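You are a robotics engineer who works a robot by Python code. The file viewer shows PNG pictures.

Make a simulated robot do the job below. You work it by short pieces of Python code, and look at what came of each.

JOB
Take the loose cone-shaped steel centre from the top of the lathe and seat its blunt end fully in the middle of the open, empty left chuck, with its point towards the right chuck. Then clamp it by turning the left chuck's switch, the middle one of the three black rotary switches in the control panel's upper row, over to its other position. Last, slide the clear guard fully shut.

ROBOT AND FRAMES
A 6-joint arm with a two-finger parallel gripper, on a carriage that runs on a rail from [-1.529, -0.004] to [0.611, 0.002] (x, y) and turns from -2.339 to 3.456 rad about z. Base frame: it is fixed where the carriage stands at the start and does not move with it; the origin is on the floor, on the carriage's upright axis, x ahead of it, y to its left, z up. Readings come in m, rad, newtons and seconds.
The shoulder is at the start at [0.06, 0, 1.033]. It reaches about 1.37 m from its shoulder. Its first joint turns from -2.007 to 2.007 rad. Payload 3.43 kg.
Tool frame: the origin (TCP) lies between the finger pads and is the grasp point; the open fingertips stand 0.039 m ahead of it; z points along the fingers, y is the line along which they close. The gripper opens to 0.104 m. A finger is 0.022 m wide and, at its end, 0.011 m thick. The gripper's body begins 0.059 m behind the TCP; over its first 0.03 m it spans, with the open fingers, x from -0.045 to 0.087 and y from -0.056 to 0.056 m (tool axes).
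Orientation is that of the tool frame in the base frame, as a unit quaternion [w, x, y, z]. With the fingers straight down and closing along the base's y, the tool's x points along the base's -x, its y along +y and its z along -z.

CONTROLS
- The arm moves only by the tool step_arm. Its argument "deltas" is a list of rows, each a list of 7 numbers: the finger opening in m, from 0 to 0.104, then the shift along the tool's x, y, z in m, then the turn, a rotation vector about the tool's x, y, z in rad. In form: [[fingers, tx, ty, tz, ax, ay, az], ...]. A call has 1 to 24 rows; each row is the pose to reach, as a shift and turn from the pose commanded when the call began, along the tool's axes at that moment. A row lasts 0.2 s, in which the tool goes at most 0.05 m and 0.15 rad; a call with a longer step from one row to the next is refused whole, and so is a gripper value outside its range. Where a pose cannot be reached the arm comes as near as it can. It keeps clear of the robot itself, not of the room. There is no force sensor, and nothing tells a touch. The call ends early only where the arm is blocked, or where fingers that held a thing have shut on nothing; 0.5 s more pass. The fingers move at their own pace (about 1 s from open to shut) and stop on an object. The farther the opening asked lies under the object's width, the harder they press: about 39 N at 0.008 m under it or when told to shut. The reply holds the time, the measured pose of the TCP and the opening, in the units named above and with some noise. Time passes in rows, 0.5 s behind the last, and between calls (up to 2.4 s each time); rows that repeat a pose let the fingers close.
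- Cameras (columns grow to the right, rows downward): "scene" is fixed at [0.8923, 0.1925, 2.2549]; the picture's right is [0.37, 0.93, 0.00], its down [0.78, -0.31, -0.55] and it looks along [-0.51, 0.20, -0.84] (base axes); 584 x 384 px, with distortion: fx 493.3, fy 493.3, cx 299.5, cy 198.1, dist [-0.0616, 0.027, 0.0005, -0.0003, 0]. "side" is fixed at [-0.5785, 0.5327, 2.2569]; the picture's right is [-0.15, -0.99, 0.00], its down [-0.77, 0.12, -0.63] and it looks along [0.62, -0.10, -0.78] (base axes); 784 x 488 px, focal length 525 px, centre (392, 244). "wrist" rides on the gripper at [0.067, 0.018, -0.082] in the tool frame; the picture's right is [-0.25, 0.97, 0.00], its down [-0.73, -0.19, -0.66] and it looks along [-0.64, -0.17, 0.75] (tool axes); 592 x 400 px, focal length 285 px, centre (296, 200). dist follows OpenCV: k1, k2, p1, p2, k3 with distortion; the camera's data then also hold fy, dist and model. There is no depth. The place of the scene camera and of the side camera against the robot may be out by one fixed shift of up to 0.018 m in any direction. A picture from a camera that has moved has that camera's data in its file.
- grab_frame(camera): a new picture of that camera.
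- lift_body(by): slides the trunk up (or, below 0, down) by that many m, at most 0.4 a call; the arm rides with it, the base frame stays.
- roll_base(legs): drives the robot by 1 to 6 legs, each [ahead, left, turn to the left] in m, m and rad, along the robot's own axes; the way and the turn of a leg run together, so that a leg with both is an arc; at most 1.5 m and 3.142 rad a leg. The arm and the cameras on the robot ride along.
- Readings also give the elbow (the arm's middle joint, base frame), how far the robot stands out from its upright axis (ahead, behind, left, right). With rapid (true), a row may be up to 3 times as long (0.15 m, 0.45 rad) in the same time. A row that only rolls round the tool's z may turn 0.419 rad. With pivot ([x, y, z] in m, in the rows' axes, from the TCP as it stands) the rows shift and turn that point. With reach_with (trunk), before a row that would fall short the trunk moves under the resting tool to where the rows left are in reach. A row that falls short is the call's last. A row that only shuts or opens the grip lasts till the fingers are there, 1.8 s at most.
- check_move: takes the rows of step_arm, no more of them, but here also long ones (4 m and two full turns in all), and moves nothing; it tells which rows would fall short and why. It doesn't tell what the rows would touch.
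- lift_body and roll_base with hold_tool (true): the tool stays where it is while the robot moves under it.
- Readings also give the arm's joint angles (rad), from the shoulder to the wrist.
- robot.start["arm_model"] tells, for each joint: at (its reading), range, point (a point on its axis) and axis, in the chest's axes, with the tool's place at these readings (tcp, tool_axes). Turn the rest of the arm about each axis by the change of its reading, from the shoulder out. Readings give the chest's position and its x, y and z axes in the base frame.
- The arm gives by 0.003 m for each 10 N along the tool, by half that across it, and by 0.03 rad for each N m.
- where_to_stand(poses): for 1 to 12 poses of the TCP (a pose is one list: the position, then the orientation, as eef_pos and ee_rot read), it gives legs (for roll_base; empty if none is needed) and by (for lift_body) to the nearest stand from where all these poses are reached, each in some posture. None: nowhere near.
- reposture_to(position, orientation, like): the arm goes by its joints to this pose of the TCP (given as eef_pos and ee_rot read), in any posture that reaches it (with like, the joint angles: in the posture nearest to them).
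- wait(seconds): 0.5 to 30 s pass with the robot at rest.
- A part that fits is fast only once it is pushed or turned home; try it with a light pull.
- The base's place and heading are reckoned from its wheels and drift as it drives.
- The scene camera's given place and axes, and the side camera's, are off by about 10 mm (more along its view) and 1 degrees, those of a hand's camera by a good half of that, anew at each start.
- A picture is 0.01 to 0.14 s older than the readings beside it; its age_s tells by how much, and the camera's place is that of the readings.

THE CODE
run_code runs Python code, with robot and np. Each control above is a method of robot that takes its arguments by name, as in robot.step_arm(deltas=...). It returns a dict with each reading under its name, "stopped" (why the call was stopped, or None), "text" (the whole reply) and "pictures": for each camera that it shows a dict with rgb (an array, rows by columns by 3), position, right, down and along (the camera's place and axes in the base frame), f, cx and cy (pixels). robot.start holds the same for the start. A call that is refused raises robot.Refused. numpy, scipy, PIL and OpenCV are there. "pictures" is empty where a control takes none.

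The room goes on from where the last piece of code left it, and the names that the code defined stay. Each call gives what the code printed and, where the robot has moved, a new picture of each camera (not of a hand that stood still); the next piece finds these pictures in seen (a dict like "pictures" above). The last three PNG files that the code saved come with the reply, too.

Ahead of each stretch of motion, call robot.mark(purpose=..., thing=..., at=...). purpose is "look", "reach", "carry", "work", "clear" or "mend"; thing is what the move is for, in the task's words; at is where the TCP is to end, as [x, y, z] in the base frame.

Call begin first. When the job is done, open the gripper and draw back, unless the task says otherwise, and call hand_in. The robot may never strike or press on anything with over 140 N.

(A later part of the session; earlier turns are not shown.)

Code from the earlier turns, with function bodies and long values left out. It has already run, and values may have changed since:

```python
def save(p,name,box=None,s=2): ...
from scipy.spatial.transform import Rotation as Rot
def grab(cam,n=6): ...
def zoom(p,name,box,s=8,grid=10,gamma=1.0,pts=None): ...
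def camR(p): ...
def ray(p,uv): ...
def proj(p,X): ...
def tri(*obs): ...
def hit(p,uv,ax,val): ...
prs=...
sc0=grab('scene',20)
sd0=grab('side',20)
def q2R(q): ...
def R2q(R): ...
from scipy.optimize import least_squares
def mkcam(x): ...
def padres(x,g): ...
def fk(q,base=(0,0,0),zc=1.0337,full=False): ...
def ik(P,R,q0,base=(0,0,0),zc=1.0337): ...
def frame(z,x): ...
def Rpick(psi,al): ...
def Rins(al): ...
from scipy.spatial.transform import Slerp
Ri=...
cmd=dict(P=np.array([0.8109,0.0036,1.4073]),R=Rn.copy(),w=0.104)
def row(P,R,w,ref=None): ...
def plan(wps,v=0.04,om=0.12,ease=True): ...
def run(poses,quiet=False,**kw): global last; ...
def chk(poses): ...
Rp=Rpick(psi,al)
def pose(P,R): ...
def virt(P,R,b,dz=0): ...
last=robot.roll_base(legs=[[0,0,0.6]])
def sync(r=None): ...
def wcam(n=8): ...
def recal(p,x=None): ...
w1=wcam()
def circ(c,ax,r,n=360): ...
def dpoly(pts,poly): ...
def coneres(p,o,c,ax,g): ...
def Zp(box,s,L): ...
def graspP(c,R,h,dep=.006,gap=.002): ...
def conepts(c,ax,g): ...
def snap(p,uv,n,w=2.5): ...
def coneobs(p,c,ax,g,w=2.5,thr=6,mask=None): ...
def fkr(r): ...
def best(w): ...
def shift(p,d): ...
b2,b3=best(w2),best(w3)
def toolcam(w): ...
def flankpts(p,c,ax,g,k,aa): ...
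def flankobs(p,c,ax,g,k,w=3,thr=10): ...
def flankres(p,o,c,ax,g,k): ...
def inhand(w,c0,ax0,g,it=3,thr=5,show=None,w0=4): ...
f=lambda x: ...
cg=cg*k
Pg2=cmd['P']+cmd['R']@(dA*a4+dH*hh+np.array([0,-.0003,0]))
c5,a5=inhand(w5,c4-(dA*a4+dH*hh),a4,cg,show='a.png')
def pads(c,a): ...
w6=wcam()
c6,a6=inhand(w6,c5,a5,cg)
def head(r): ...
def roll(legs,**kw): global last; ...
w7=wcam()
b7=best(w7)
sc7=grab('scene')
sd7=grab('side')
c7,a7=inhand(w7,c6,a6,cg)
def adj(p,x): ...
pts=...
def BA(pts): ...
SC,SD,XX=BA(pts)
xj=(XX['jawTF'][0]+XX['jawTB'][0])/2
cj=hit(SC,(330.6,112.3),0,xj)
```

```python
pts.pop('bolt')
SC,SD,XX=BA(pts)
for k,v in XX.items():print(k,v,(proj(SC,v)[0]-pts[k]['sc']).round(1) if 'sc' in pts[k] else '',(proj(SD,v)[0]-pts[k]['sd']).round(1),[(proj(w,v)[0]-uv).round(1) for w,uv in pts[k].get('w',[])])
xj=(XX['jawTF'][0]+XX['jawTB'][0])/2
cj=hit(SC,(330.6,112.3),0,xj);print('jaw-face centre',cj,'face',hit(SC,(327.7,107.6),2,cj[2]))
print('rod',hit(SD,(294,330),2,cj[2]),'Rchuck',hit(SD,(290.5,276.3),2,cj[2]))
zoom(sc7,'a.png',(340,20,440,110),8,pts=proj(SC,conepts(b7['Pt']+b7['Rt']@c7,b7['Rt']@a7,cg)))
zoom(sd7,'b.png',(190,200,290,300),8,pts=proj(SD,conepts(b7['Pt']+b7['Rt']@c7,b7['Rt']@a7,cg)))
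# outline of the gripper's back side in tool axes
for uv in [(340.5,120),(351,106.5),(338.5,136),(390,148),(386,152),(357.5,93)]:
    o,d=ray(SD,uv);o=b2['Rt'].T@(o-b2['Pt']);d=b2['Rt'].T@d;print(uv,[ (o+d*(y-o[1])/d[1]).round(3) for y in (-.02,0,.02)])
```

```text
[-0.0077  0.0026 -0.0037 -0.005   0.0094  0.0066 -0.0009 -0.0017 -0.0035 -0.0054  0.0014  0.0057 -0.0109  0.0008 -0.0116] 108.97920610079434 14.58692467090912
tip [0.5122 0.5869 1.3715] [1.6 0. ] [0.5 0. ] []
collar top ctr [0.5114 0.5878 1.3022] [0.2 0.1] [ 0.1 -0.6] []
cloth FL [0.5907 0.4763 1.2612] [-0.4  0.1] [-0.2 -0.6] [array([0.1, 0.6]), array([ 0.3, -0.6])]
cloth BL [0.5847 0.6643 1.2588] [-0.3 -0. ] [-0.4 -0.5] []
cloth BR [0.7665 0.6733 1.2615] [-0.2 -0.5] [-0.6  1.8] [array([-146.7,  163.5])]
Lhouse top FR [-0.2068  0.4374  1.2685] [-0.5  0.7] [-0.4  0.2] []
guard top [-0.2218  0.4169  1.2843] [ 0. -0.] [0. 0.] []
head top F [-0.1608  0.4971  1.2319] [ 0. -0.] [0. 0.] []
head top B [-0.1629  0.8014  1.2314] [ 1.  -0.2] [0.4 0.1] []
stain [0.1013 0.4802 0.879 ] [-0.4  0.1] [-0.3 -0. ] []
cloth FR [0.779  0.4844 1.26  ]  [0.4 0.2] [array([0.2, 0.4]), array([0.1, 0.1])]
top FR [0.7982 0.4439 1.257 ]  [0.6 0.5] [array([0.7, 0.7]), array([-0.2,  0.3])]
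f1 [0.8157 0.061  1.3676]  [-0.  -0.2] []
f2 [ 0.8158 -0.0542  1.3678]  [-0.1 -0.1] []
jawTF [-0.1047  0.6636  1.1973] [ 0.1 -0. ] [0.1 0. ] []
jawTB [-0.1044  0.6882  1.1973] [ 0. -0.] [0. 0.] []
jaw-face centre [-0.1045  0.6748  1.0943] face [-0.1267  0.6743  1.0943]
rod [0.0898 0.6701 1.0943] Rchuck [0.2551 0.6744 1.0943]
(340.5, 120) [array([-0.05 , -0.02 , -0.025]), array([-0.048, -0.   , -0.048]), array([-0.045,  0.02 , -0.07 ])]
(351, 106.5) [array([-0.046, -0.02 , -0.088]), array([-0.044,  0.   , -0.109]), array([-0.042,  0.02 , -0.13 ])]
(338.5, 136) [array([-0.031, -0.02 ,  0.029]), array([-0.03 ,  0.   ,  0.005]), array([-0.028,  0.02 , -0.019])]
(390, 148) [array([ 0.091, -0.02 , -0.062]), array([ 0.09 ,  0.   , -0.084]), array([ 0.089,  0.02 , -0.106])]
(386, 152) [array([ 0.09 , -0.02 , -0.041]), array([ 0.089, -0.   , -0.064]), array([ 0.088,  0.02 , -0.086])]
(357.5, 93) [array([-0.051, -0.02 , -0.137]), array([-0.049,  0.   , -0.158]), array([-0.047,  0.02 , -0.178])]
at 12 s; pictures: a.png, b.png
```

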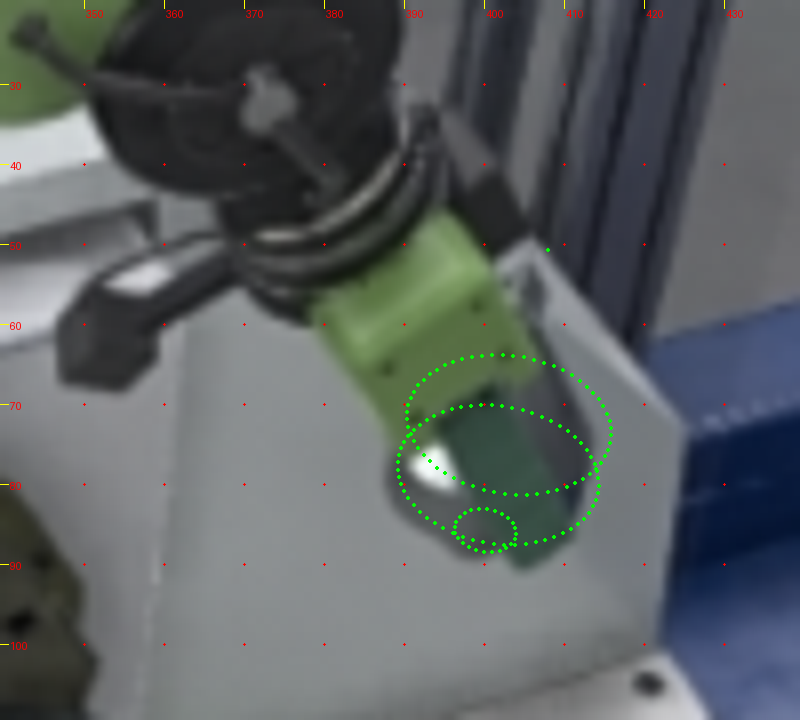

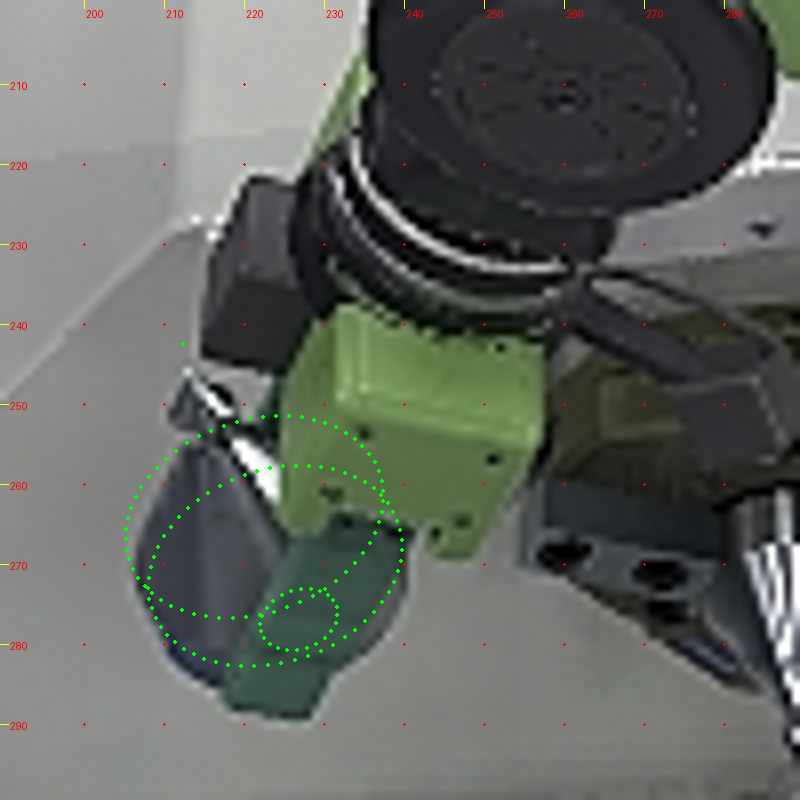

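```python
pts['cloth BL']['w']=pts['cloth BR'].pop('w')
pts['tip7']=dict(sc=(405.7,51),sd=(212.8,245.7),X=b7['Pt']+b7['Rt']@(c7+a7*cg[4]))
SC,SD,XX=BA(pts)
xj=(XX['jawTF'][0]+XX['jawTB'][0])/2
cj=hit(SC,(330.6,112.3),0,xj);cf=hit(SC,(327.7,107.6),2,cj[2]);print('jaw-face centre',cj,'face',cf)
rod=hit(SD,(294,330),2,cj[2]);print('rod',rod,'Rchuck',hit(SD,(290.5,276.3),2,cj[2]))
for k in ('Lhouse top FR','guard top','head top F','head top B'):print(k,XX[k])
def Rfor(a,axw=(1,0,0),rollx=0):
    a=np.array(a);y=np.array([0,1,0.]);y-=a*(y@a);y/=np.linalg.norm(y);A=np.c_[a,y,np.cross(a,y)]
    aw=np.array(axw,float);aw/=np.linalg.norm(aw);yw=Ri[:,1]-aw*(Ri[:,1]@aw);yw/=np.linalg.norm(yw)
    return Rot.from_rotvec(aw*rollx).as_matrix()@np.c_[aw,yw,np.cross(aw,yw)]@A.T
RI=Rfor(a7);print(RI)
def Pfor(cw,R,c):return np.array(cw)-R@c
outl=np.array([[-.05,0,-.045],[-.05,0,-.08],[-.05,0,-.11],[-.055,0,-.16],[-.06,0,-.2145],[.09,0,-.065],list(c7+a7*cg[4]),list(c7-a7*cg[2])])
V1=Pfor(cf+[.10,0,.035],RI,c7)
Rm=Slerp([0,1],Rot.from_matrix([cmd['R'],RI]))(.8).as_matrix()
ps=plan([([.04,.69,1.25],Rm),(V1,RI)],v=.035,om=.12);print(len(ps));chk(ps)
for P,R,w in ps[-8:]:print(P,(P+outl@R.T)[:,[0,2]].round(3).ravel())
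P=Pfor(cf+[.05,0,0],RI,c7);print((P+outl@RI.T)[:,[0,2]].round(3).ravel())
chk([(V1,RI),(Pfor(cf-[.01,0,0],RI,c7),RI)])
```

```text
[-0.0106  0.0011 -0.0014 -0.0083  0.0095  0.001   0.0016  0.0003 -0.0042 -0.0049  0.0058  0.003  -0.0059  0.0014 -0.0066] 5.230749531166608 0.6679001496079937
jaw-face centre [-0.1019  0.6765  1.0978] face [-0.1241  0.6762  1.0978]
rod [0.0913 0.6711 1.0978] Rchuck [0.2557 0.6748 1.0978]
Lhouse top FR [-0.205   0.4396  1.2737]
guard top [-0.22    0.4192  1.2898]
head top F [-0.1589  0.499   1.2366]
head top B [-0.1596  0.8031  1.235 ]
[[-0.5023 -0.0042 -0.8647]
 [-0.0021  1.     -0.0036]
 [ 0.8647  0.     -0.5023]]
19
every row is in reach
[0.0543 0.7017 1.2958] [0.113 1.31  0.133 1.339 0.149 1.364 0.181 1.403 0.214 1.446 0.029 1.392 0.106 1.308 0.012 1.253]
[0.0491 0.6974 1.2794] [0.111 1.287 0.132 1.315 0.151 1.338 0.185 1.375 0.222 1.415 0.028 1.38  0.103 1.286 0.003 1.241]
[0.0439 0.693  1.2625] [ 0.107  1.264  0.131  1.29   0.151  1.312  0.188  1.346  0.228  1.383  0.027  1.367  0.099  1.264 -0.005  1.228]
[0.0384 0.6888 1.2447] [ 0.103  1.241  0.129  1.265  0.15   1.285  0.19   1.316  0.233  1.35   0.027  1.352  0.095  1.241 -0.014  1.214]
[0.0309 0.6848 1.2201] [ 0.096  1.21   0.123  1.233  0.147  1.251  0.188  1.279  0.234  1.31   0.026  1.33   0.088  1.212 -0.024  1.194]
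[0.0216 0.681  1.1895] [ 0.087  1.175  0.116  1.195  0.14   1.212  0.184  1.237  0.231  1.264  0.024  1.3    0.078  1.177 -0.035  1.167]
[0.0137 0.6781 1.1633] [ 0.078  1.144  0.108  1.163  0.134  1.179  0.179  1.201  0.228  1.225  0.022  1.274  0.07   1.147 -0.044  1.144]
[0.0098 0.6766 1.1502] [ 0.074  1.13   0.104  1.147  0.13   1.162  0.176  1.183  0.225  1.206  0.021  1.261  0.065  1.133 -0.048  1.133]
[ 0.024  1.095  0.054  1.112  0.08   1.127  0.126  1.148  0.175  1.171 -0.029  1.226  0.015  1.098 -0.098  1.098]
every row is in reach
at 12 s; pictures: scene, wrist, side
```

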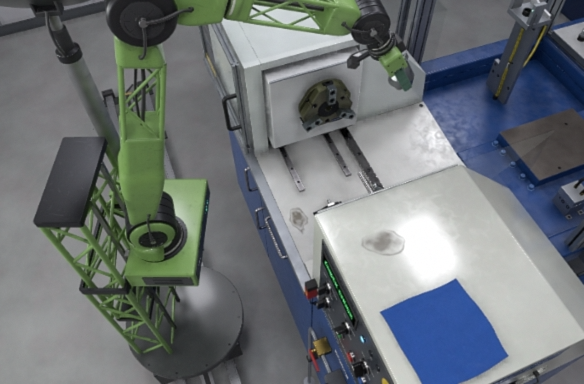

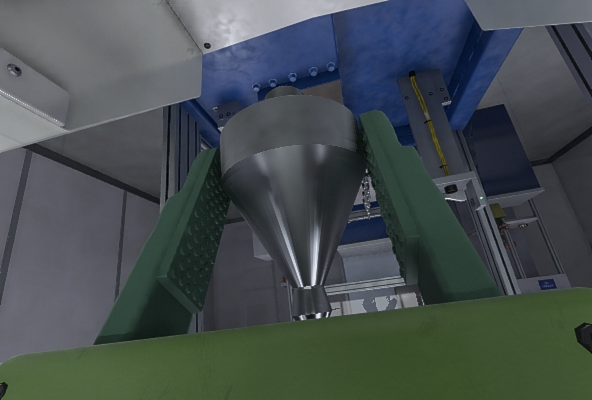

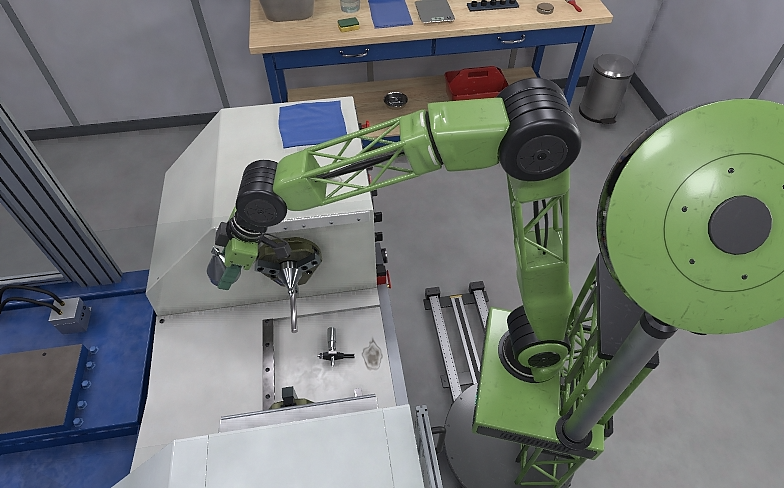

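```python
robot.mark(purpose='carry',thing='cone-shaped steel centre',at=[float(x) for x in Pfor(cf,RI,c7)])
V1=Pfor(cf+[.09,0,.04],RI,c7)
run(plan([([.03,.69,1.25],Rm),(V1,RI)],v=.035,om=.12))
w8=wcam();b8=best(w8);sc8=grab('scene');sd8=grab('side')
c8,a8=inhand(w8,c7,a7,cg,show='b.png');pads(c8,a8)
zoom(w8,'a.png',(120,0,460,220),4,grid=20,gamma=.7)
```

```text
t: 16.6
eef_pos: [-0.0007, 0.6747, 1.1534]
ee_rot: [-0.496, -0.002, 0.869, -0.002]
width: 0.064
joint angles: [-0.119, 0.473, 0.0, 2.103, 1.065, 1.258, 0.576]
elbow: [0.1133, 0.3987, 1.6296]
joints allow a turn about the tool's z of: [2.443, -3.491]
trunk travel left (down, up): [-0.648, 0.342]
robot x, y, heading: [0.0003, -0.0014, 1.192]
stands out: [0.771, 0.776, 1.685, 0.831]
chest position: [-0.0004, -0.0001, 1.0337]
chest axes: [[0.3673, 0.9301, -0.0001], [-0.9301, 0.3673, -0.0002], [-0.0001, 0.0001, 1.0]]
err [-0.0005 -0.0019 -0.0018] [-0.0015 -0.0073  0.0013]
c [ 0.0019 -0.0004  0.0382] ax [-0.5016 -0.0038 -0.8651] tilt 59.89 C1 a,depth [0.0055 0.0112] C2 [-0.005 -0.007] n 75 mad 0.19
true C1 [0.0121 0.0073] C2 [ 0.0016 -0.0108]
at 17 s; pictures: scene, wrist, side, b.png, a.png
```

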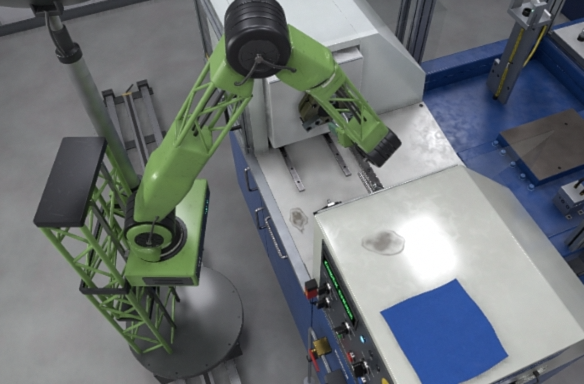

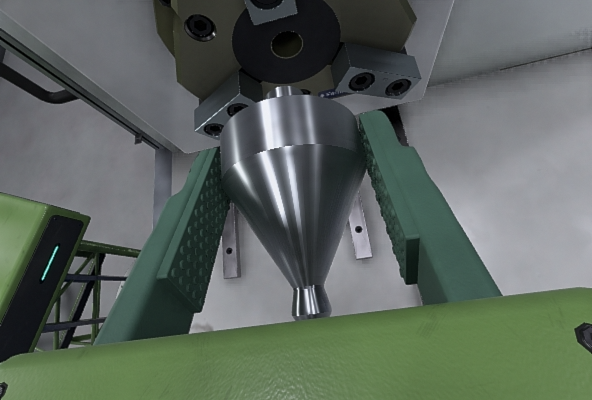

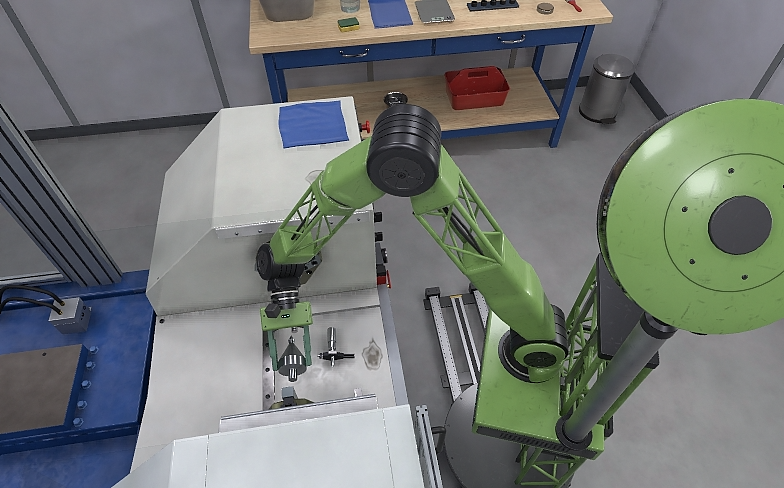

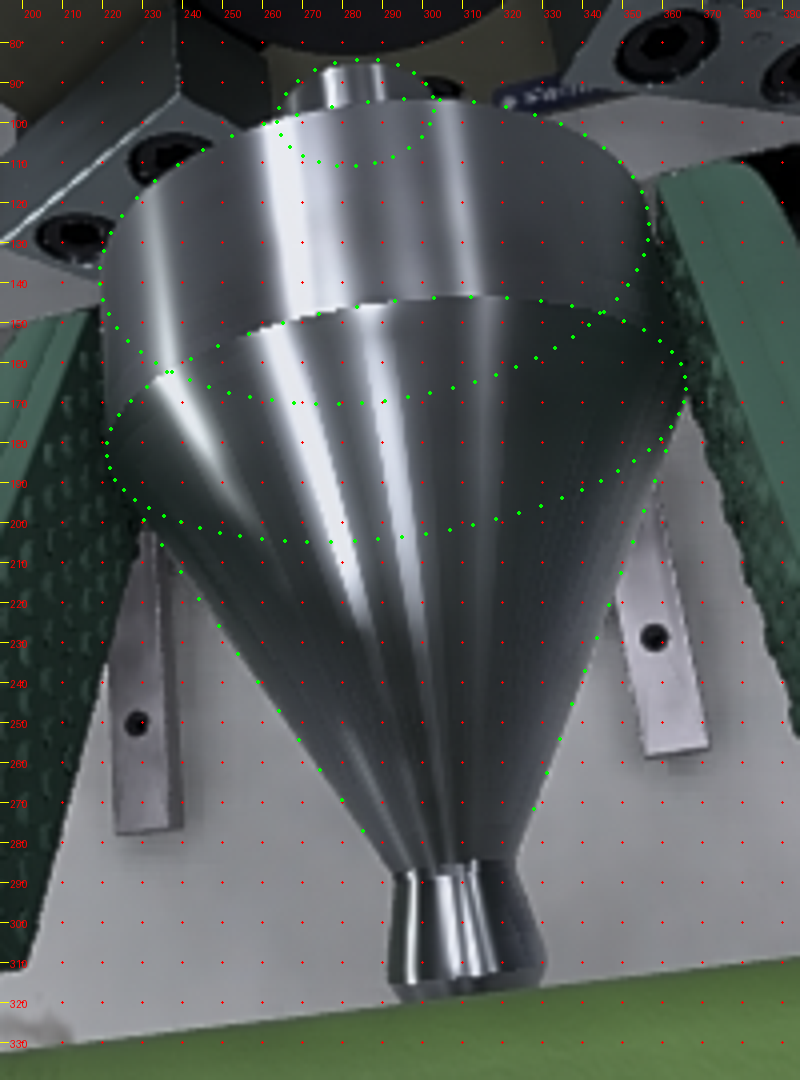

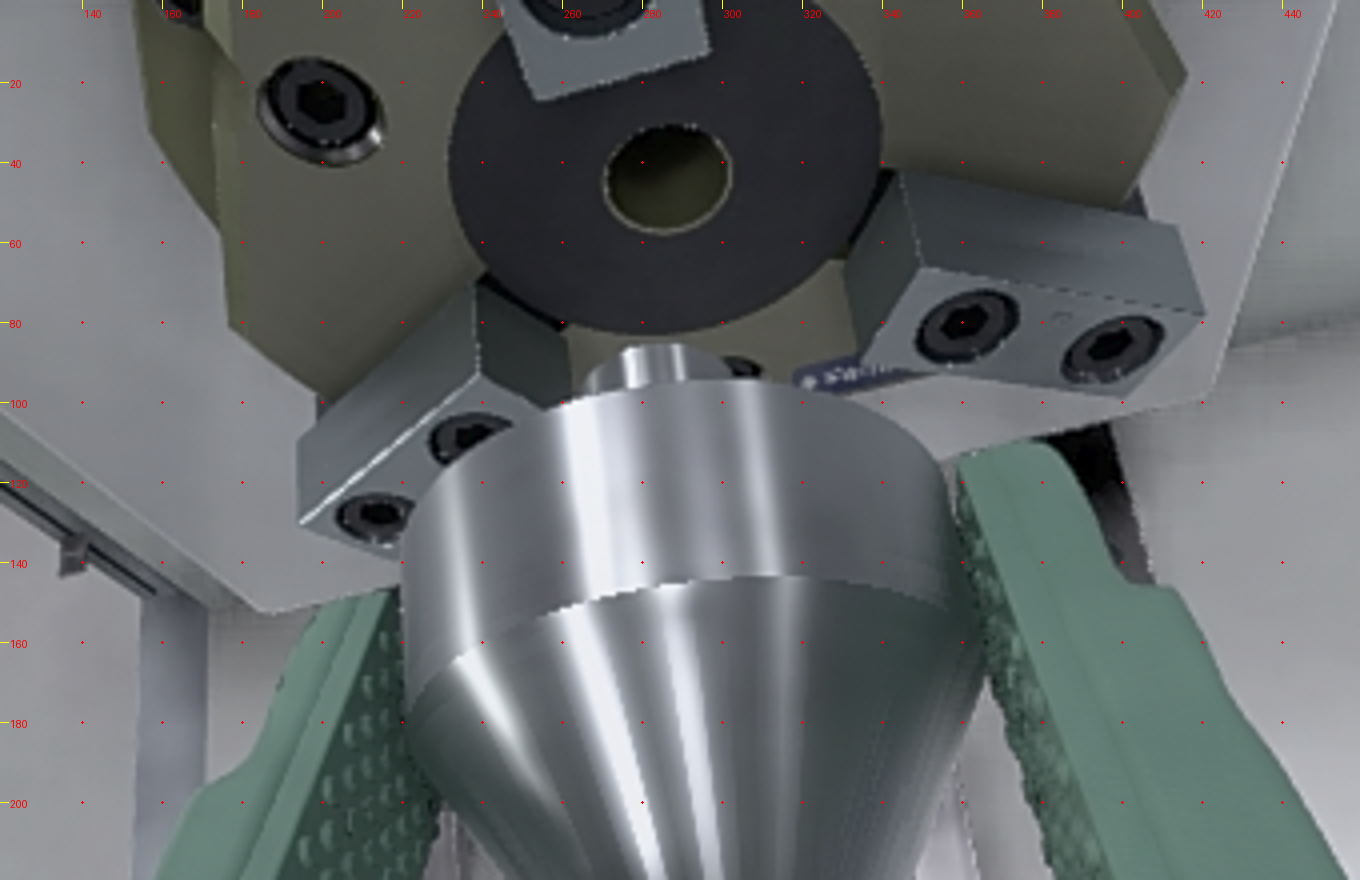

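```python
def chpt(x,g,ang,rho,lat,a):
    R=Rot.from_rotvec(x[3:6]).as_matrix();t=np.radians(ang)
    return x[:3]+R@np.array([a,rho*np.cos(t)-lat*np.sin(t),rho*np.sin(t)+lat*np.cos(t)])
def chf(x,g):
    rh,rd,r0,r1,hw,H,b0,b1,bf,H0=g;F={}
    for n,ang in(('T',90),('F',210),('B',330)):
        for rn,r in(('i',r0),('o',r1)):
            for sn,s_ in(('+',1),('-',-1)):
                F[n+rn+sn+'f']=chpt(x,g,ang,r,s_*hw,H);F[n+rn+sn+'b']=chpt(x,g,ang,r,s_*hw,H0)
        F[n+'b0']=chpt(x,g,ang,b0,0,H);F[n+'b1']=chpt(x,g,ang,b1,0,H)
    for ang in(30,150,270):F['f%d'%ang]=chpt(x,g,ang,bf,0,0)
    return F
def chax(x):return Rot.from_rotvec(x[3:6]).apply([1,0,0])
def chres(p,o,x,g):
    F=chf(x,g);r=[]
    for k,uv in o.items():
        if k=='hole':r.append(dpoly(uv,proj(p,circ(x[:3],chax(x),g[0]))))
        elif k=='disc':r.append(dpoly(uv,proj(p,circ(x[:3],chax(x),g[1]))))
        else:r.append(proj(p,F[k])[0]-uv)
    return np.concatenate(r)
z=lambda *L:Zp((120,0),4,L)
oc8={k:z(v)[0] for k,v in {'Ti+f':(538,102),'Ti-f':(710,54),'Bi+f':(922,266),'Bi-f':(860,364),'Bo+f':(1204,313),'Bo-f':(1121,395),'Bi+b':(899,171),'Bi-b':(842,264),'Bo+b':(1174,224),'Bb0':(968,325),'Bb1':(1113,349),
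'Fi-f':(480,374),'Fo-f':(300,524),'Fi-b':(475,282),'Fi+b':(566,337),'Fo-b':(297,441),'Fb1':(378,519),'f150':(321,112)}.items()}
oc8['hole']=z((604,185),(733,172),(672,123),(662,235),(622,143),(714,216),(622,221),(718,139))
oc8['disc']=z((448,170),(460,98),(495,43),(468,245),(600,330),(660,334),(740,319),(800,287),(882,130),(868,55),(840,10))
ocS={'Tb1':(332.2,92),'Tb0':(331.7,100),'Fb0':(316.8,122.3),'Fb1':(308.7,128),'Bb0':(343.2,114.7),'Bb1':(350.7,116),'f150':(314,105.4),'f30':(342,97.3),'f270':(326.7,120)}
g0=np.array([.0115,.039,.037,.105,.0125,.022,.055,.088,.0575,0.0])
f=lambda x:np.r_[chres(b8,oc8,x[:6],x[6:16])/.4,chres(shift(SC,x[16:19]),ocS,x[:6],x[6:16])/.3,x[16:19]/.006]
s=least_squares(f,np.r_[cf,0,0,0,g0,0,0,0],x_scale=.001,loss='soft_l1');print(s.x,s.fun.std());print(np.sqrt(np.diag(np.linalg.inv(s.jac.T@s.jac))))
chx=s.x[:6].copy();chg=s.x[6:16].copy();print(np.round(s.fun,1))
F=chf(chx,chg);print(F['Bi+f']-chx[:3],F['Fi-f']-chx[:3])
zoom(sd8,'a.png',(250,320,335,415),10,pts=proj(SD,conepts(b8['Pt']+b8['Rt']@c8,b8['Rt']@a8,cg)))
```

```text
[-0.1261  0.6757  1.1047 -0.0253  0.0097  0.0064  0.0112  0.037   0.0382  0.0979  0.0116  0.0219  0.0542  0.0866  0.0562  0.001  -0.0048  0.0007  0.0042] 1.1041016142339402
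[0.0017 0.0002 0.0015 0.002  0.0036 0.0022 0.0002 0.0004 0.0004 0.0011 0.0002 0.0003 0.0006 0.0009 0.0006 0.0003 0.0048 0.0029 0.0057]
[ 2.2 -0.5  0.  -0.2  0.1 -0.6  0.3 -2.6 -0.5  0.3  0.7  0.4  0.1 -1.2 -0.3  3.8 -0.1  0.7 -0.2  1.1  0.3  0.1  0.7  0.2 -0.3  0.3 -1.  -1.3  1.   1.   0.5
 -0.7  0.8  0.2 -0.2  2.9 -0.6 -0.4 -0.2  1.1 -0.2  1.   0.3 -0.2 -1.  -0.2 -0.4  0.5 -0.8 -0.9  0.3  0.6 -1.8  1.5  4.7  0.9  1.5  0.1  0.5 -0.9 -0.1 -1.6
  0.2  0.2 -1.  -0.3 -1.5  0.1  0.2  1.2  0.4 -0.1 -0.8 -0.8  0.1  0.7]
[ 0.0216  0.0388 -0.0103] [ 0.0221 -0.039  -0.0083]
at 17 s; pictures: a.png
```

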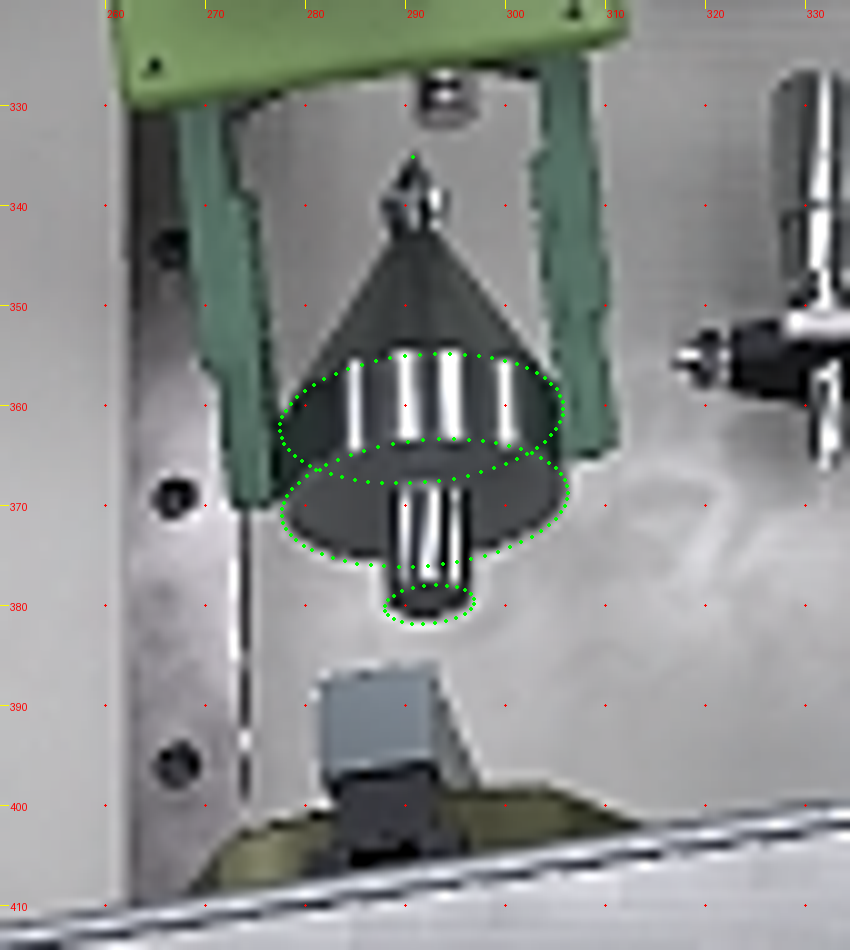

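```python
axw=np.array([1,.004,0]);axw/=np.linalg.norm(axw)
ch,ah=(c5+c7+c8)/3,(a5+a7+a8)/3;ah/=np.linalg.norm(ah)
RI=Rfor(ah,axw,-.025)
def errs(b): return b['Pt']-b['cmdP'],Rot.from_matrix(b['Rt']@b['cmdR'].T).as_rotvec()
ep,er=errs(b8);print(ep,er)
RIc=Rot.from_rotvec(-er*.7).as_matrix()@RI
V2=Pfor(chx[:3]+axw*.058,RI,ch)-ep
run(plan([(V2,RIc)],v=.02))
w9=wcam();b9=best(w9);sd9=grab('side',12);sc9=grab('scene');print(errs(b9))
def chdraw(p,x,g): return proj(p,np.r_[list(chf(x,g).values()),circ(x[:3],chax(x),g[0],24),circ(x[:3],chax(x),g[1],48)])
zoom(w9,'a.png',(120,0,460,220),4,grid=20,gamma=.7,pts=chdraw(b9,chx,chg))
```

```text
[ 0.0002 -0.0017 -0.0012] [-0.0017 -0.0058  0.0014]
t: 18.0
eef_pos: [-0.0332, 0.6788, 1.1227]
ee_rot: [-0.502, 0.004, 0.865, -0.013]
width: 0.064
joint angles: [-0.171, 0.513, 0.0, 2.133, 1.121, 1.218, 0.546]
elbow: [0.1008, 0.4254, 1.6106]
joints allow a turn about the tool's z of: [2.443, -3.491]
trunk travel left (down, up): [-0.648, 0.342]
robot x, y, heading: [0.0003, -0.0014, 1.19]
stands out: [0.765, 0.776, 1.685, 0.831]
chest position: [-0.0003, 0.0, 1.0337]
chest axes: [[0.3673, 0.9301, -0.0003], [-0.9301, 0.3673, -0.0001], [0.0, 0.0003, 1.0]]
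err [ 0.0012  0.0001 -0.0006] [-0.0027  0.0023 -0.0007]
(array([ 0.0007, -0.0009, -0.0003]), array([-0.0023,  0.0008, -0.0008]))
at 18 s; pictures: scene, wrist, side, a.png
```

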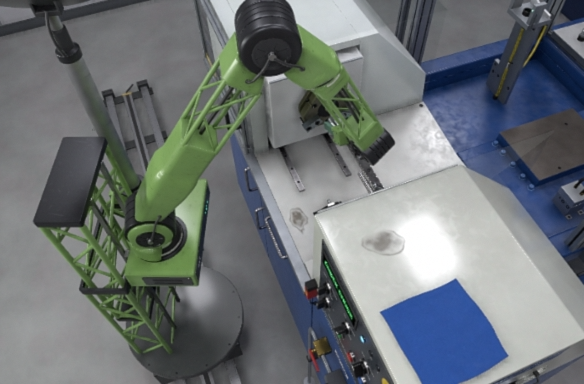

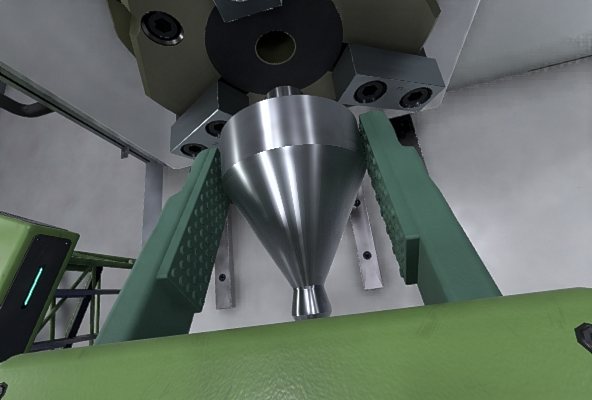

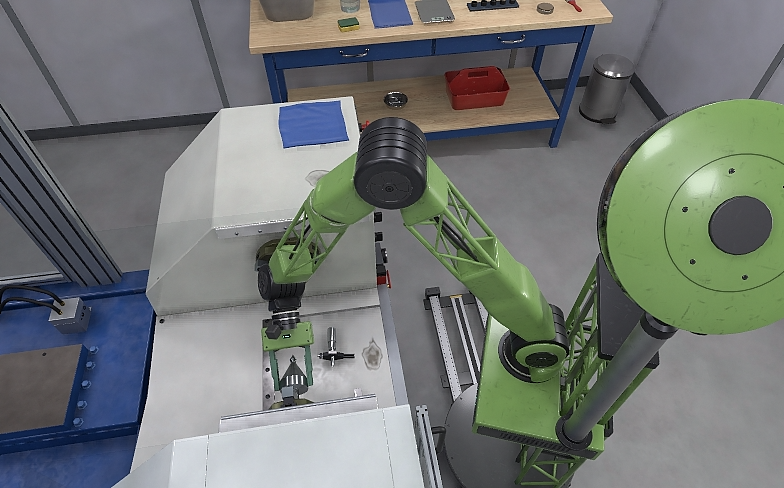

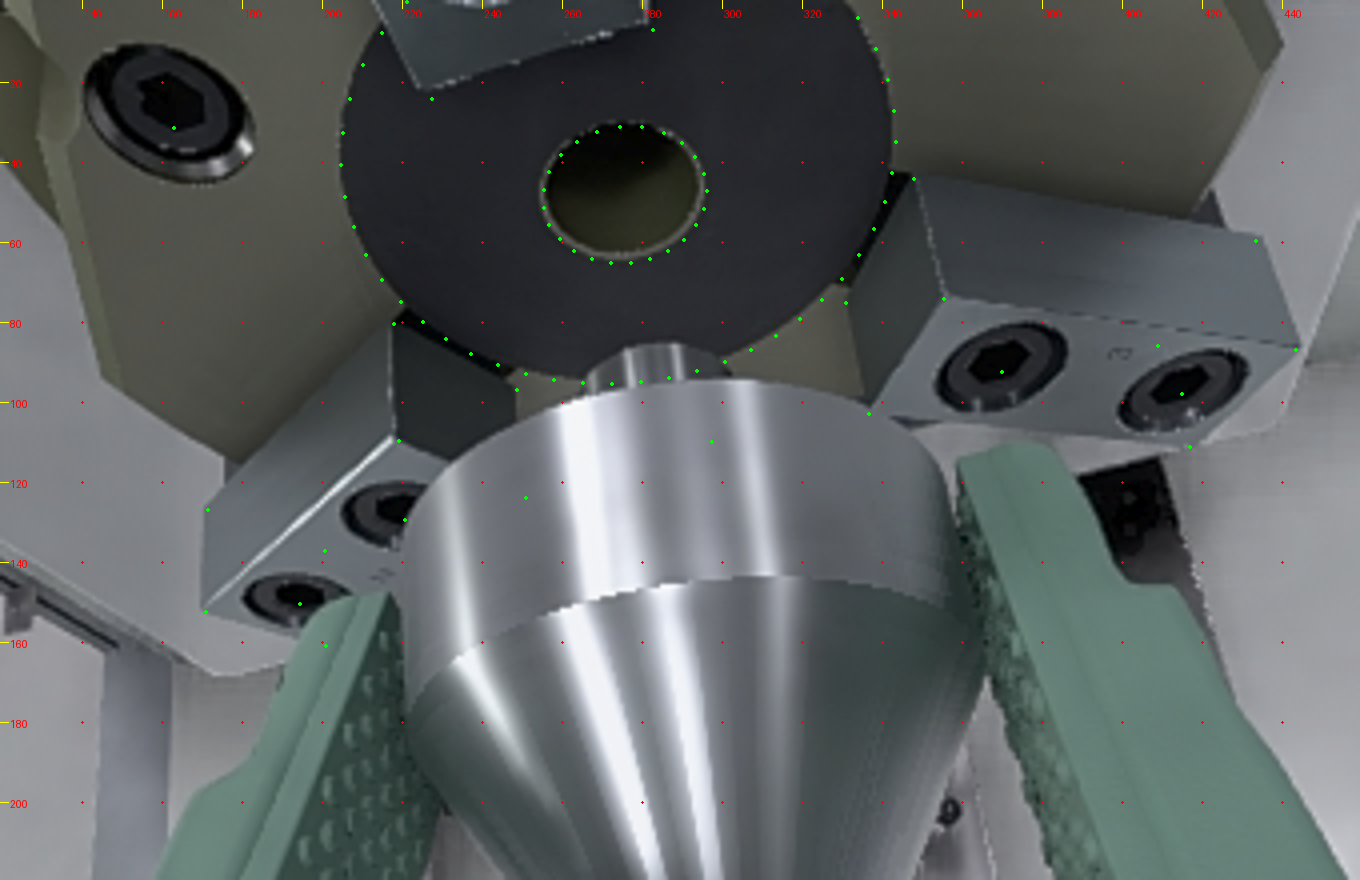

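```python
oc9={k:z(v)[0] for k,v in {'Ti+f':(424,90),'Ti-f':(648,20),'Bi+f':(945,294),'Bi-f':(869,406),'Bo+f':(1299,346),'Bo-f':(1195,446),'Bi+b':(916,174),'Bi-b':(845,292),'Bo+b':(1261,236),'Bb0':(1002,366),'Bb1':(1184,389),
'Fi-f':(394,436),'Fo-f':(203,611),'Fi-b':(391,320),'Fi+b':(513,385),'Fo-b':(203,510),'f150':(169,114)}.items()}
def circobs(p,c,ax,r,n=36,w=2.5,thr=4,mask=None):
    L=proj(p,circ(c,ax,r,n));out=[]
    for i in range(n):
        d=L[i+1]-L[i-1 if i else n-1]
        if L[i][1]<4 or (mask and not mask(L[i])):continue
        x,e=snap(p,L[i],[d[1],-d[0]],w)
        if e>thr:out.append(x)
    return out
oc9['hole']=z((541,195),(705,182),(628,121),(615,260),(562,146),(684,232),(563,241),(688,142))
oc9['disc']=z((340,160),(352,75),(378,28),(372,268),(400,302),(570,376),(740,352),(810,308),(893,130),(880,55),(862,14))
def pert(p,d):
    q=dict(p);M=Rot.from_rotvec(d[3:6]).as_matrix();q['Pt']=p['Pt']+d[:3];q['Rt']=M@p['Rt'];return recal(q)
def fitch(views,extra=None):
    n=len(views)
    def f(x):
        r=[chres(shift(SC,x[16:19]),ocS,x[:6],x[6:16])/.3,x[16:19]/.006,[x[4]/.004,(x[5]-.004)/.004]]
        for i,(b,o) in enumerate(views):
            d=x[19+6*i:25+6*i];r+=[chres(pert(b,d),o,x[:6],x[6:16])/.4,d[:3]/.0005,d[3:]/.0015]
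        if extra:r.append(extra(x))
        return np.concatenate(r)
    s=least_squares(f,np.r_[chx,chg,np.zeros(3+6*n)],x_scale=.001,loss='soft_l1');x=s.x
    print(x[:16],s.fun.std().round(2),np.sqrt(np.diag(np.linalg.inv(s.jac.T@s.jac)))[:6])
    bs=[pert(b,x[19+6*i:25+6*i]) for i,(b,o) in enumerate(views)]
    for i,b in enumerate(bs):
        print(' d',x[19+6*i:25+6*i],'spigot end - bore',b['Pt']+b['Rt']@(ch-ah*cg[2])-x[:3],'axis',b['Rt']@ah,chax(x))
    return x[:6].copy(),x[6:16].copy(),bs
chx,chg,bs=fitch([(b8,oc8),(b9,oc9)])
c9,a9=inhand(w9,ch,ah,cg)
F=chf(chx,chg)
zoom(sd9,'a.png',(265,345,320,412),14,grid=5,pts=np.r_[proj(SD,conepts(bs[1]['Pt']+bs[1]['Rt']@ch,bs[1]['Rt']@ah,cg)),proj(SD,[F[k] for k in ('To+f','To-f','To+b','To-b')])])
print(proj(SD,[F[k] for k in ('To+f','To-f','To+b','To-b')]))
```

```text
[-0.1253  0.6758  1.1058 -0.0242  0.0078  0.0058  0.0111  0.0367  0.0381  0.0977  0.0115  0.0217  0.0539  0.0862  0.0559  0.0008] 1.11 [0.0013 0.0004 0.0013 0.0017 0.0028 0.0017]
 d [ 0.      0.      0.0005  0.0006 -0.0006 -0.0001] spigot end - bore [ 0.0671 -0.0015  0.0308] axis [1.     0.0018 0.0071] [ 1.      0.0057 -0.0078]
 d [ 0.     -0.     -0.0005 -0.0005 -0.0003 -0.0001] spigot end - bore [ 0.0332  0.0009 -0.0005] axis [ 1.      0.0021 -0.0045] [ 1.      0.0057 -0.0078]
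c [ 0.002  -0.0002  0.0381] ax [-0.5018 -0.0061 -0.865 ] tilt 59.88 C1 a,depth [0.0055 0.0112] C2 [-0.005  -0.0069] n 80 mad 0.2
[[292.1559 385.6934]
 [281.0874 387.3996]
 [292.5233 395.1353]
 [281.3226 396.8784]]
at 18 s; pictures: a.png
```

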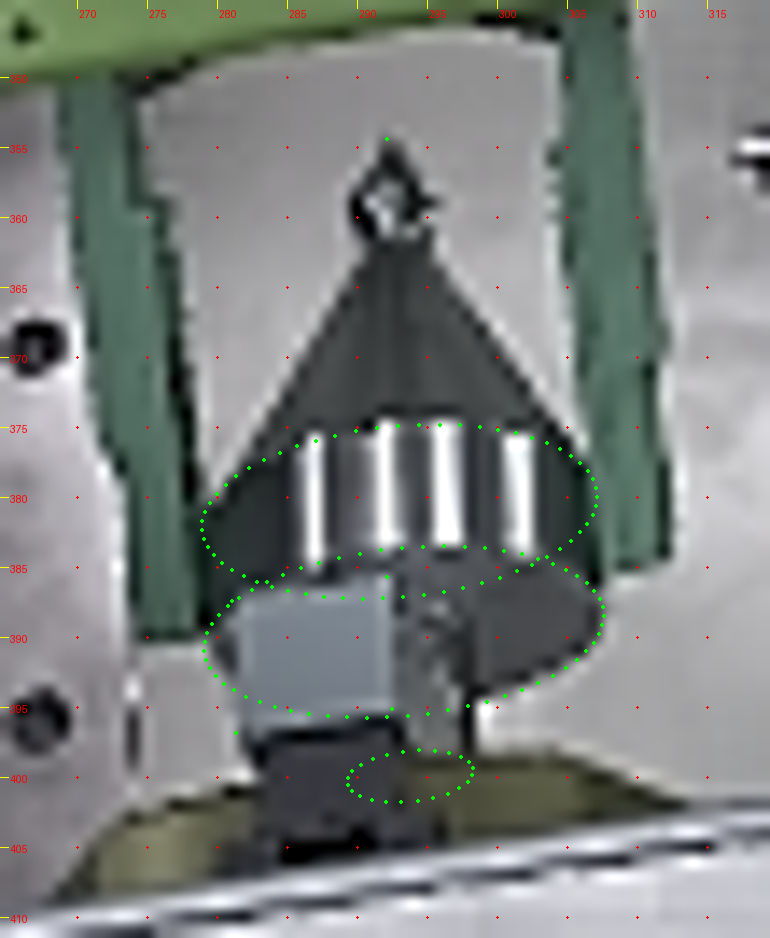

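```python
V3=cmd['P']+np.array([-.0285,-.0009,.001])
run(plan([(V3,RIc)],v=.015))
w10=wcam();b10=best(w10);sd10=grab('side',12);print(errs(b10))
zoom(w10,'a.png',(120,0,460,220),4,grid=20,gamma=.6,pts=chdraw(b10,chx,chg))
zoom(w10,'b.png',(245,55,325,115),14,grid=5,gamma=.55)
```

```text
t: 19.2
eef_pos: [-0.0615, 0.6762, 1.1219]
ee_rot: [-0.501, 0.005, 0.865, -0.013]
width: 0.064
joint angles: [-0.213, 0.506, 0.0, 2.147, 1.159, 1.197, 0.55]
elbow: [0.0821, 0.4258, 1.6115]
joints allow a turn about the tool's z of: [2.443, -3.491]
trunk travel left (down, up): [-0.648, 0.342]
robot x, y, heading: [0.0003, -0.0014, 1.19]
stands out: [0.753, 0.776, 1.685, 0.831]
chest position: [-0.0003, 0.0001, 1.0337]
chest axes: [[0.3674, 0.9301, -0.0003], [-0.9301, 0.3674, -0.0001], [0.0, 0.0004, 1.0]]
err [ 0.0014 -0.0016 -0.0024] [-0.0037  0.0006 -0.0024]
(array([ 0.0014, -0.0018, -0.001 ]), array([-0.0042,  0.0007, -0.0026]))
at 19 s; pictures: scene, wrist, side, a.png, b.png
```

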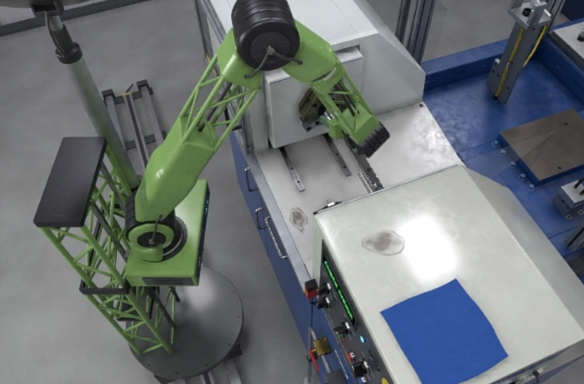

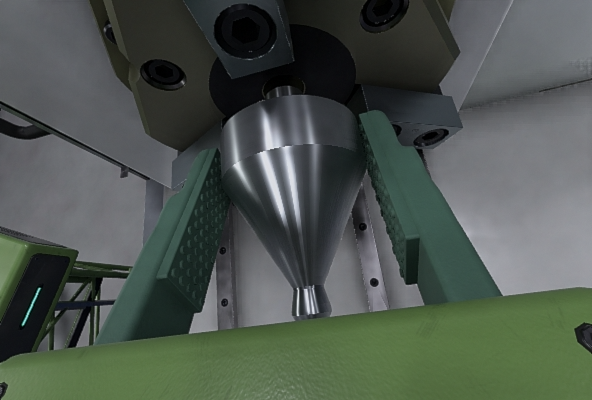

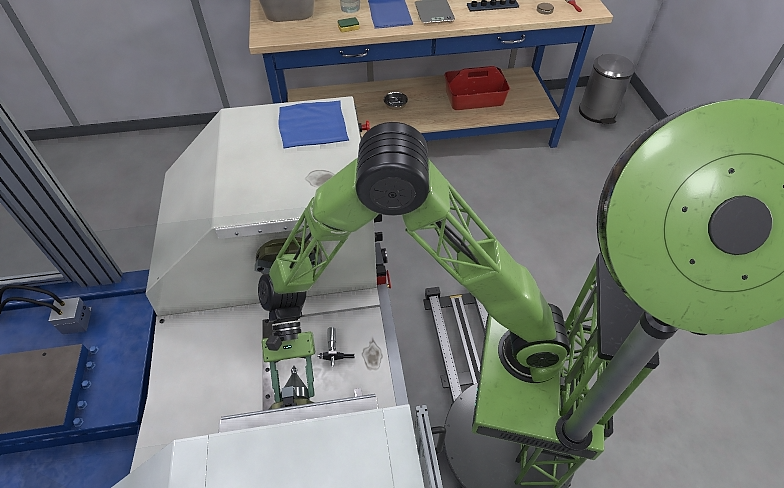

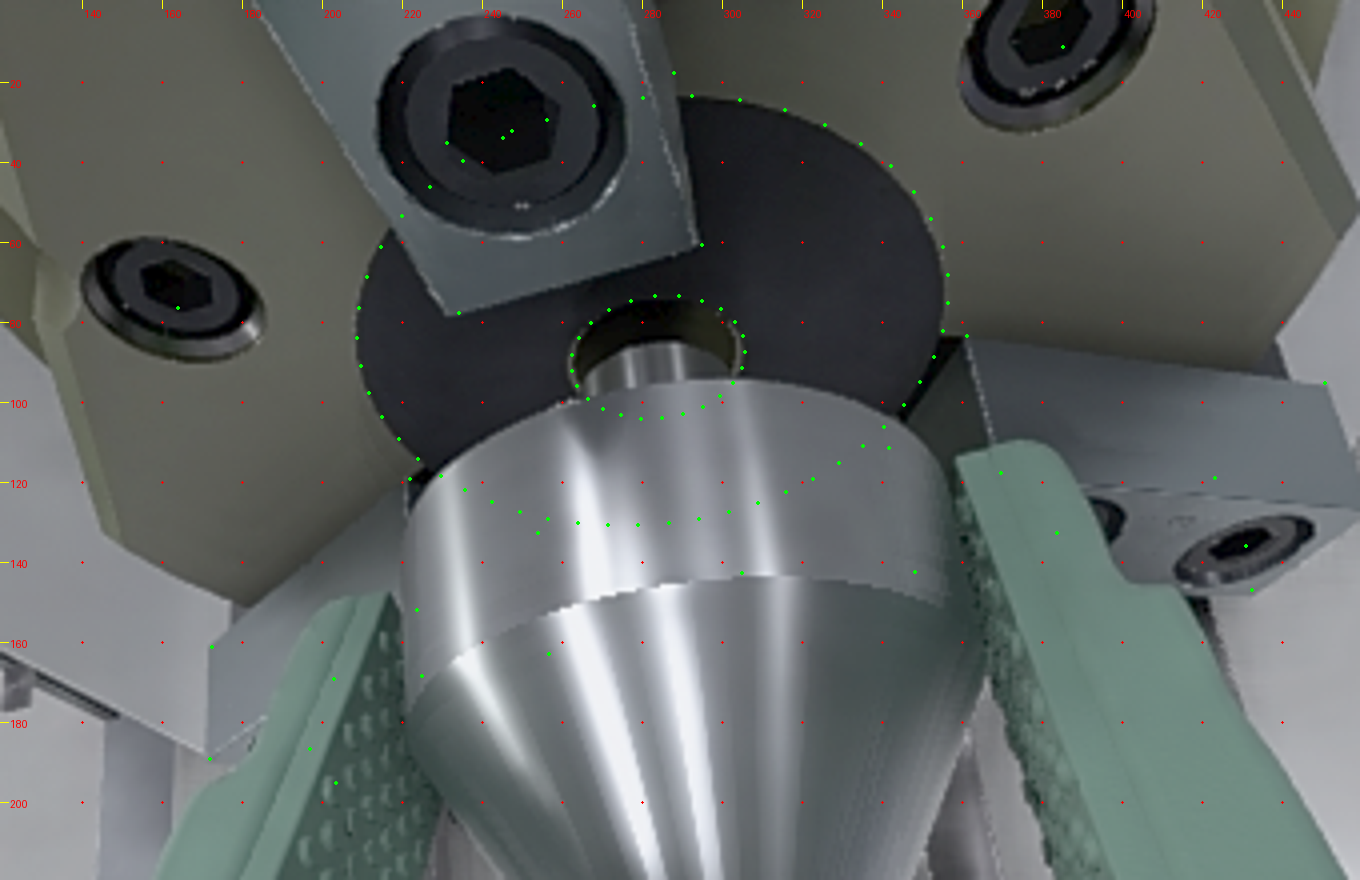

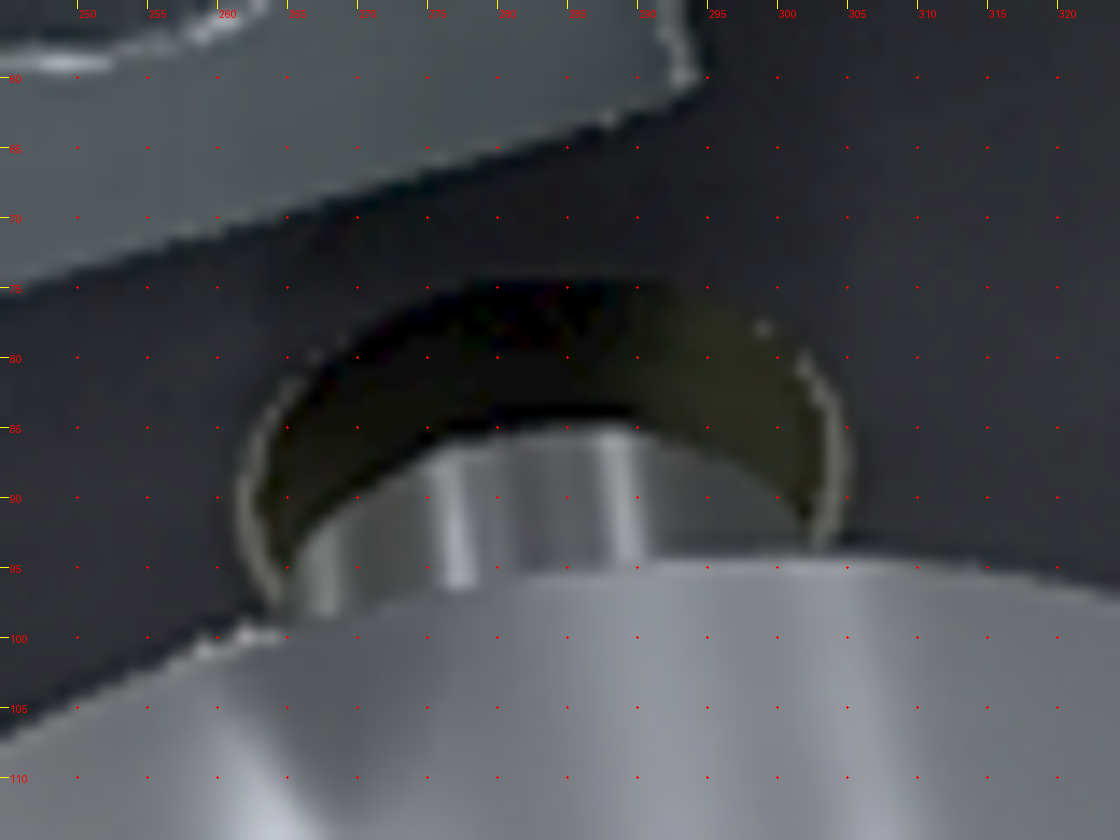

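```python
oc10={k:z(v)[0] for k,v in {'Ti+f':(449,317),'Ti-f':(699,246),'Bi+b':(966,338),'Bo+b':(1326,385),'Bb1':(1245,550),'Tb0':(501,127),
'Fo-f':(208,760),'Fi-b':(405,481),'Fo-b':(209,648),'f150':(173,299),'Bo-f':(1250,595)}.items()}
oc10['hole']=Zp((245,55),14,[(236,505),(250,432),(292,376),(380,312),(560,275),(765,320),(825,385),(852,465),(258,592)])
oc10['disc']=z((356,340),(366,275),(388,236),(372,410),(412,462),(690,96),(785,110),(865,148),(920,202),(945,290),(940,332))
def sideextra(x):
    F=chf(x[:6],x[6:16]);return [(proj(SD,(F['To+f']+F['To-f'])/2)[0,1]-386.1)/.5]
chx,chg,bs=fitch([(b8,oc8),(b9,oc9),(b10,oc10)])
chx,chg,bs=fitch([(b8,oc8),(b9,oc9),(b10,oc10)],sideextra)
c10,a10=inhand(w10,ch,ah,cg)
```

```text
[-0.1244  0.6758  1.1067 -0.0231  0.0056  0.0046  0.0111  0.0365  0.0378  0.097   0.0116  0.0217  0.0539  0.0856  0.0555  0.0009] 1.16 [0.0011 0.0004 0.001  0.0013 0.0021 0.0014]
 d [ 0.0001 -0.0001  0.0007  0.0004 -0.0008 -0.0004] spigot end - bore [ 0.0663 -0.0015  0.0301] axis [1.     0.0016 0.0072] [ 1.      0.0045 -0.0057]
 d [ 0.0002 -0.0002 -0.0002 -0.0004 -0.0005 -0.0003] spigot end - bore [ 0.0326  0.0008 -0.0011] axis [ 1.      0.0019 -0.0044] [ 1.      0.0045 -0.0057]
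 d [-0.0002  0.0002 -0.0002 -0.      0.0004  0.0008] spigot end - bore [ 0.0043 -0.0006 -0.0008] axis [ 1.      0.0013 -0.0051] [ 1.      0.0045 -0.0057]
[-0.1243  0.6758  1.1068 -0.0231  0.0057  0.0046  0.0111  0.0365  0.0378  0.0969  0.0115  0.0217  0.0539  0.0855  0.0555  0.0009] 1.16 [0.0008 0.0004 0.0008 0.0013 0.0021 0.0014]
 d [ 0.     -0.0001  0.0007  0.0004 -0.0007 -0.0004] spigot end - bore [ 0.0662 -0.0016  0.03  ] axis [1.     0.0016 0.0072] [ 1.      0.0045 -0.0057]
 d [ 0.0002 -0.0002 -0.0002 -0.0004 -0.0005 -0.0003] spigot end - bore [ 0.0325  0.0007 -0.0012] axis [ 1.      0.0019 -0.0044] [ 1.      0.0045 -0.0057]
 d [-0.0002  0.0002 -0.0002 -0.      0.0004  0.0008] spigot end - bore [ 0.0043 -0.0006 -0.0009] axis [ 1.      0.0013 -0.0051] [ 1.      0.0045 -0.0057]
c [ 0.002  -0.0002  0.0381] ax [-0.5017 -0.0058 -0.865 ] tilt 59.89 C1 a,depth [0.0055 0.0113] C2 [-0.0051 -0.0069] n 80 mad 0.19
at 19 s; pictures: none, as the robot has not moved
```

```python
robot.mark(purpose='work',thing='cone-shaped steel centre into the left chuck',at=[float(x) for x in Pfor(chx[:3],RI,ch)])
P_=cmd['P'].copy()
run([(P_+[-.002,.0006,.001],RIc,.05),(P_+[-.005,.0006,.001],RIc,.05),(P_+[-.010,.0006,.001],RIc,.05)])
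def state(show=True):
    w=wcam();b=best(w);c,a=inhand(w,ch,ah,cg)
    print('collar back - bore',b['Pt']+b['Rt']@c-chx[:3],'spigot end',b['Pt']+b['Rt']@(c-a*cg[2])-chx[:3],'axis',b['Rt']@a,errs(b))
    if show:zoom(w,'a.png',(120,0,460,260),4,grid=20,gamma=.6,pts=chdraw(b,chx,chg))
    return b
b11=state()
```

```text
t: 19.9
eef_pos: [-0.0672, 0.6771, 1.1249]
ee_rot: [-0.498, 0.005, 0.867, -0.012]
width: 0.064
joint angles: [-0.225, 0.504, 0.0, 2.145, 1.164, 1.189, 0.557]
elbow: [0.0784, 0.4292, 1.6128]
joints allow a turn about the tool's z of: [2.443, -3.491]
trunk travel left (down, up): [-0.648, 0.342]
robot x, y, heading: [0.0005, -0.0014, 1.19]
stands out: [0.751, 0.778, 1.684, 0.83]
chest position: [0.0004, 0.0002, 1.0342]
chest axes: [[0.3683, 0.9297, -0.0005], [-0.9297, 0.3683, 0.0005], [0.0006, 0.0003, 1.0]]
err [ 0.0057 -0.0013 -0.0004] [-0.002  -0.0066 -0.0033]
c [ 0.002  -0.0002  0.0381] ax [-0.502  -0.0068 -0.8648] tilt 59.86 C1 a,depth [0.0055 0.0112] C2 [-0.005  -0.0069] n 80 mad 0.2
collar back - bore [0.0232 0.0007 0.001 ] spigot end [-0.0012  0.0008  0.001 ] axis [ 1.     -0.0032  0.0007] (array([ 0.0057, -0.0011, -0.    ]), array([-0.0029, -0.0051, -0.0031]))
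at 20 s; pictures: scene, wrist, side, a.png
```

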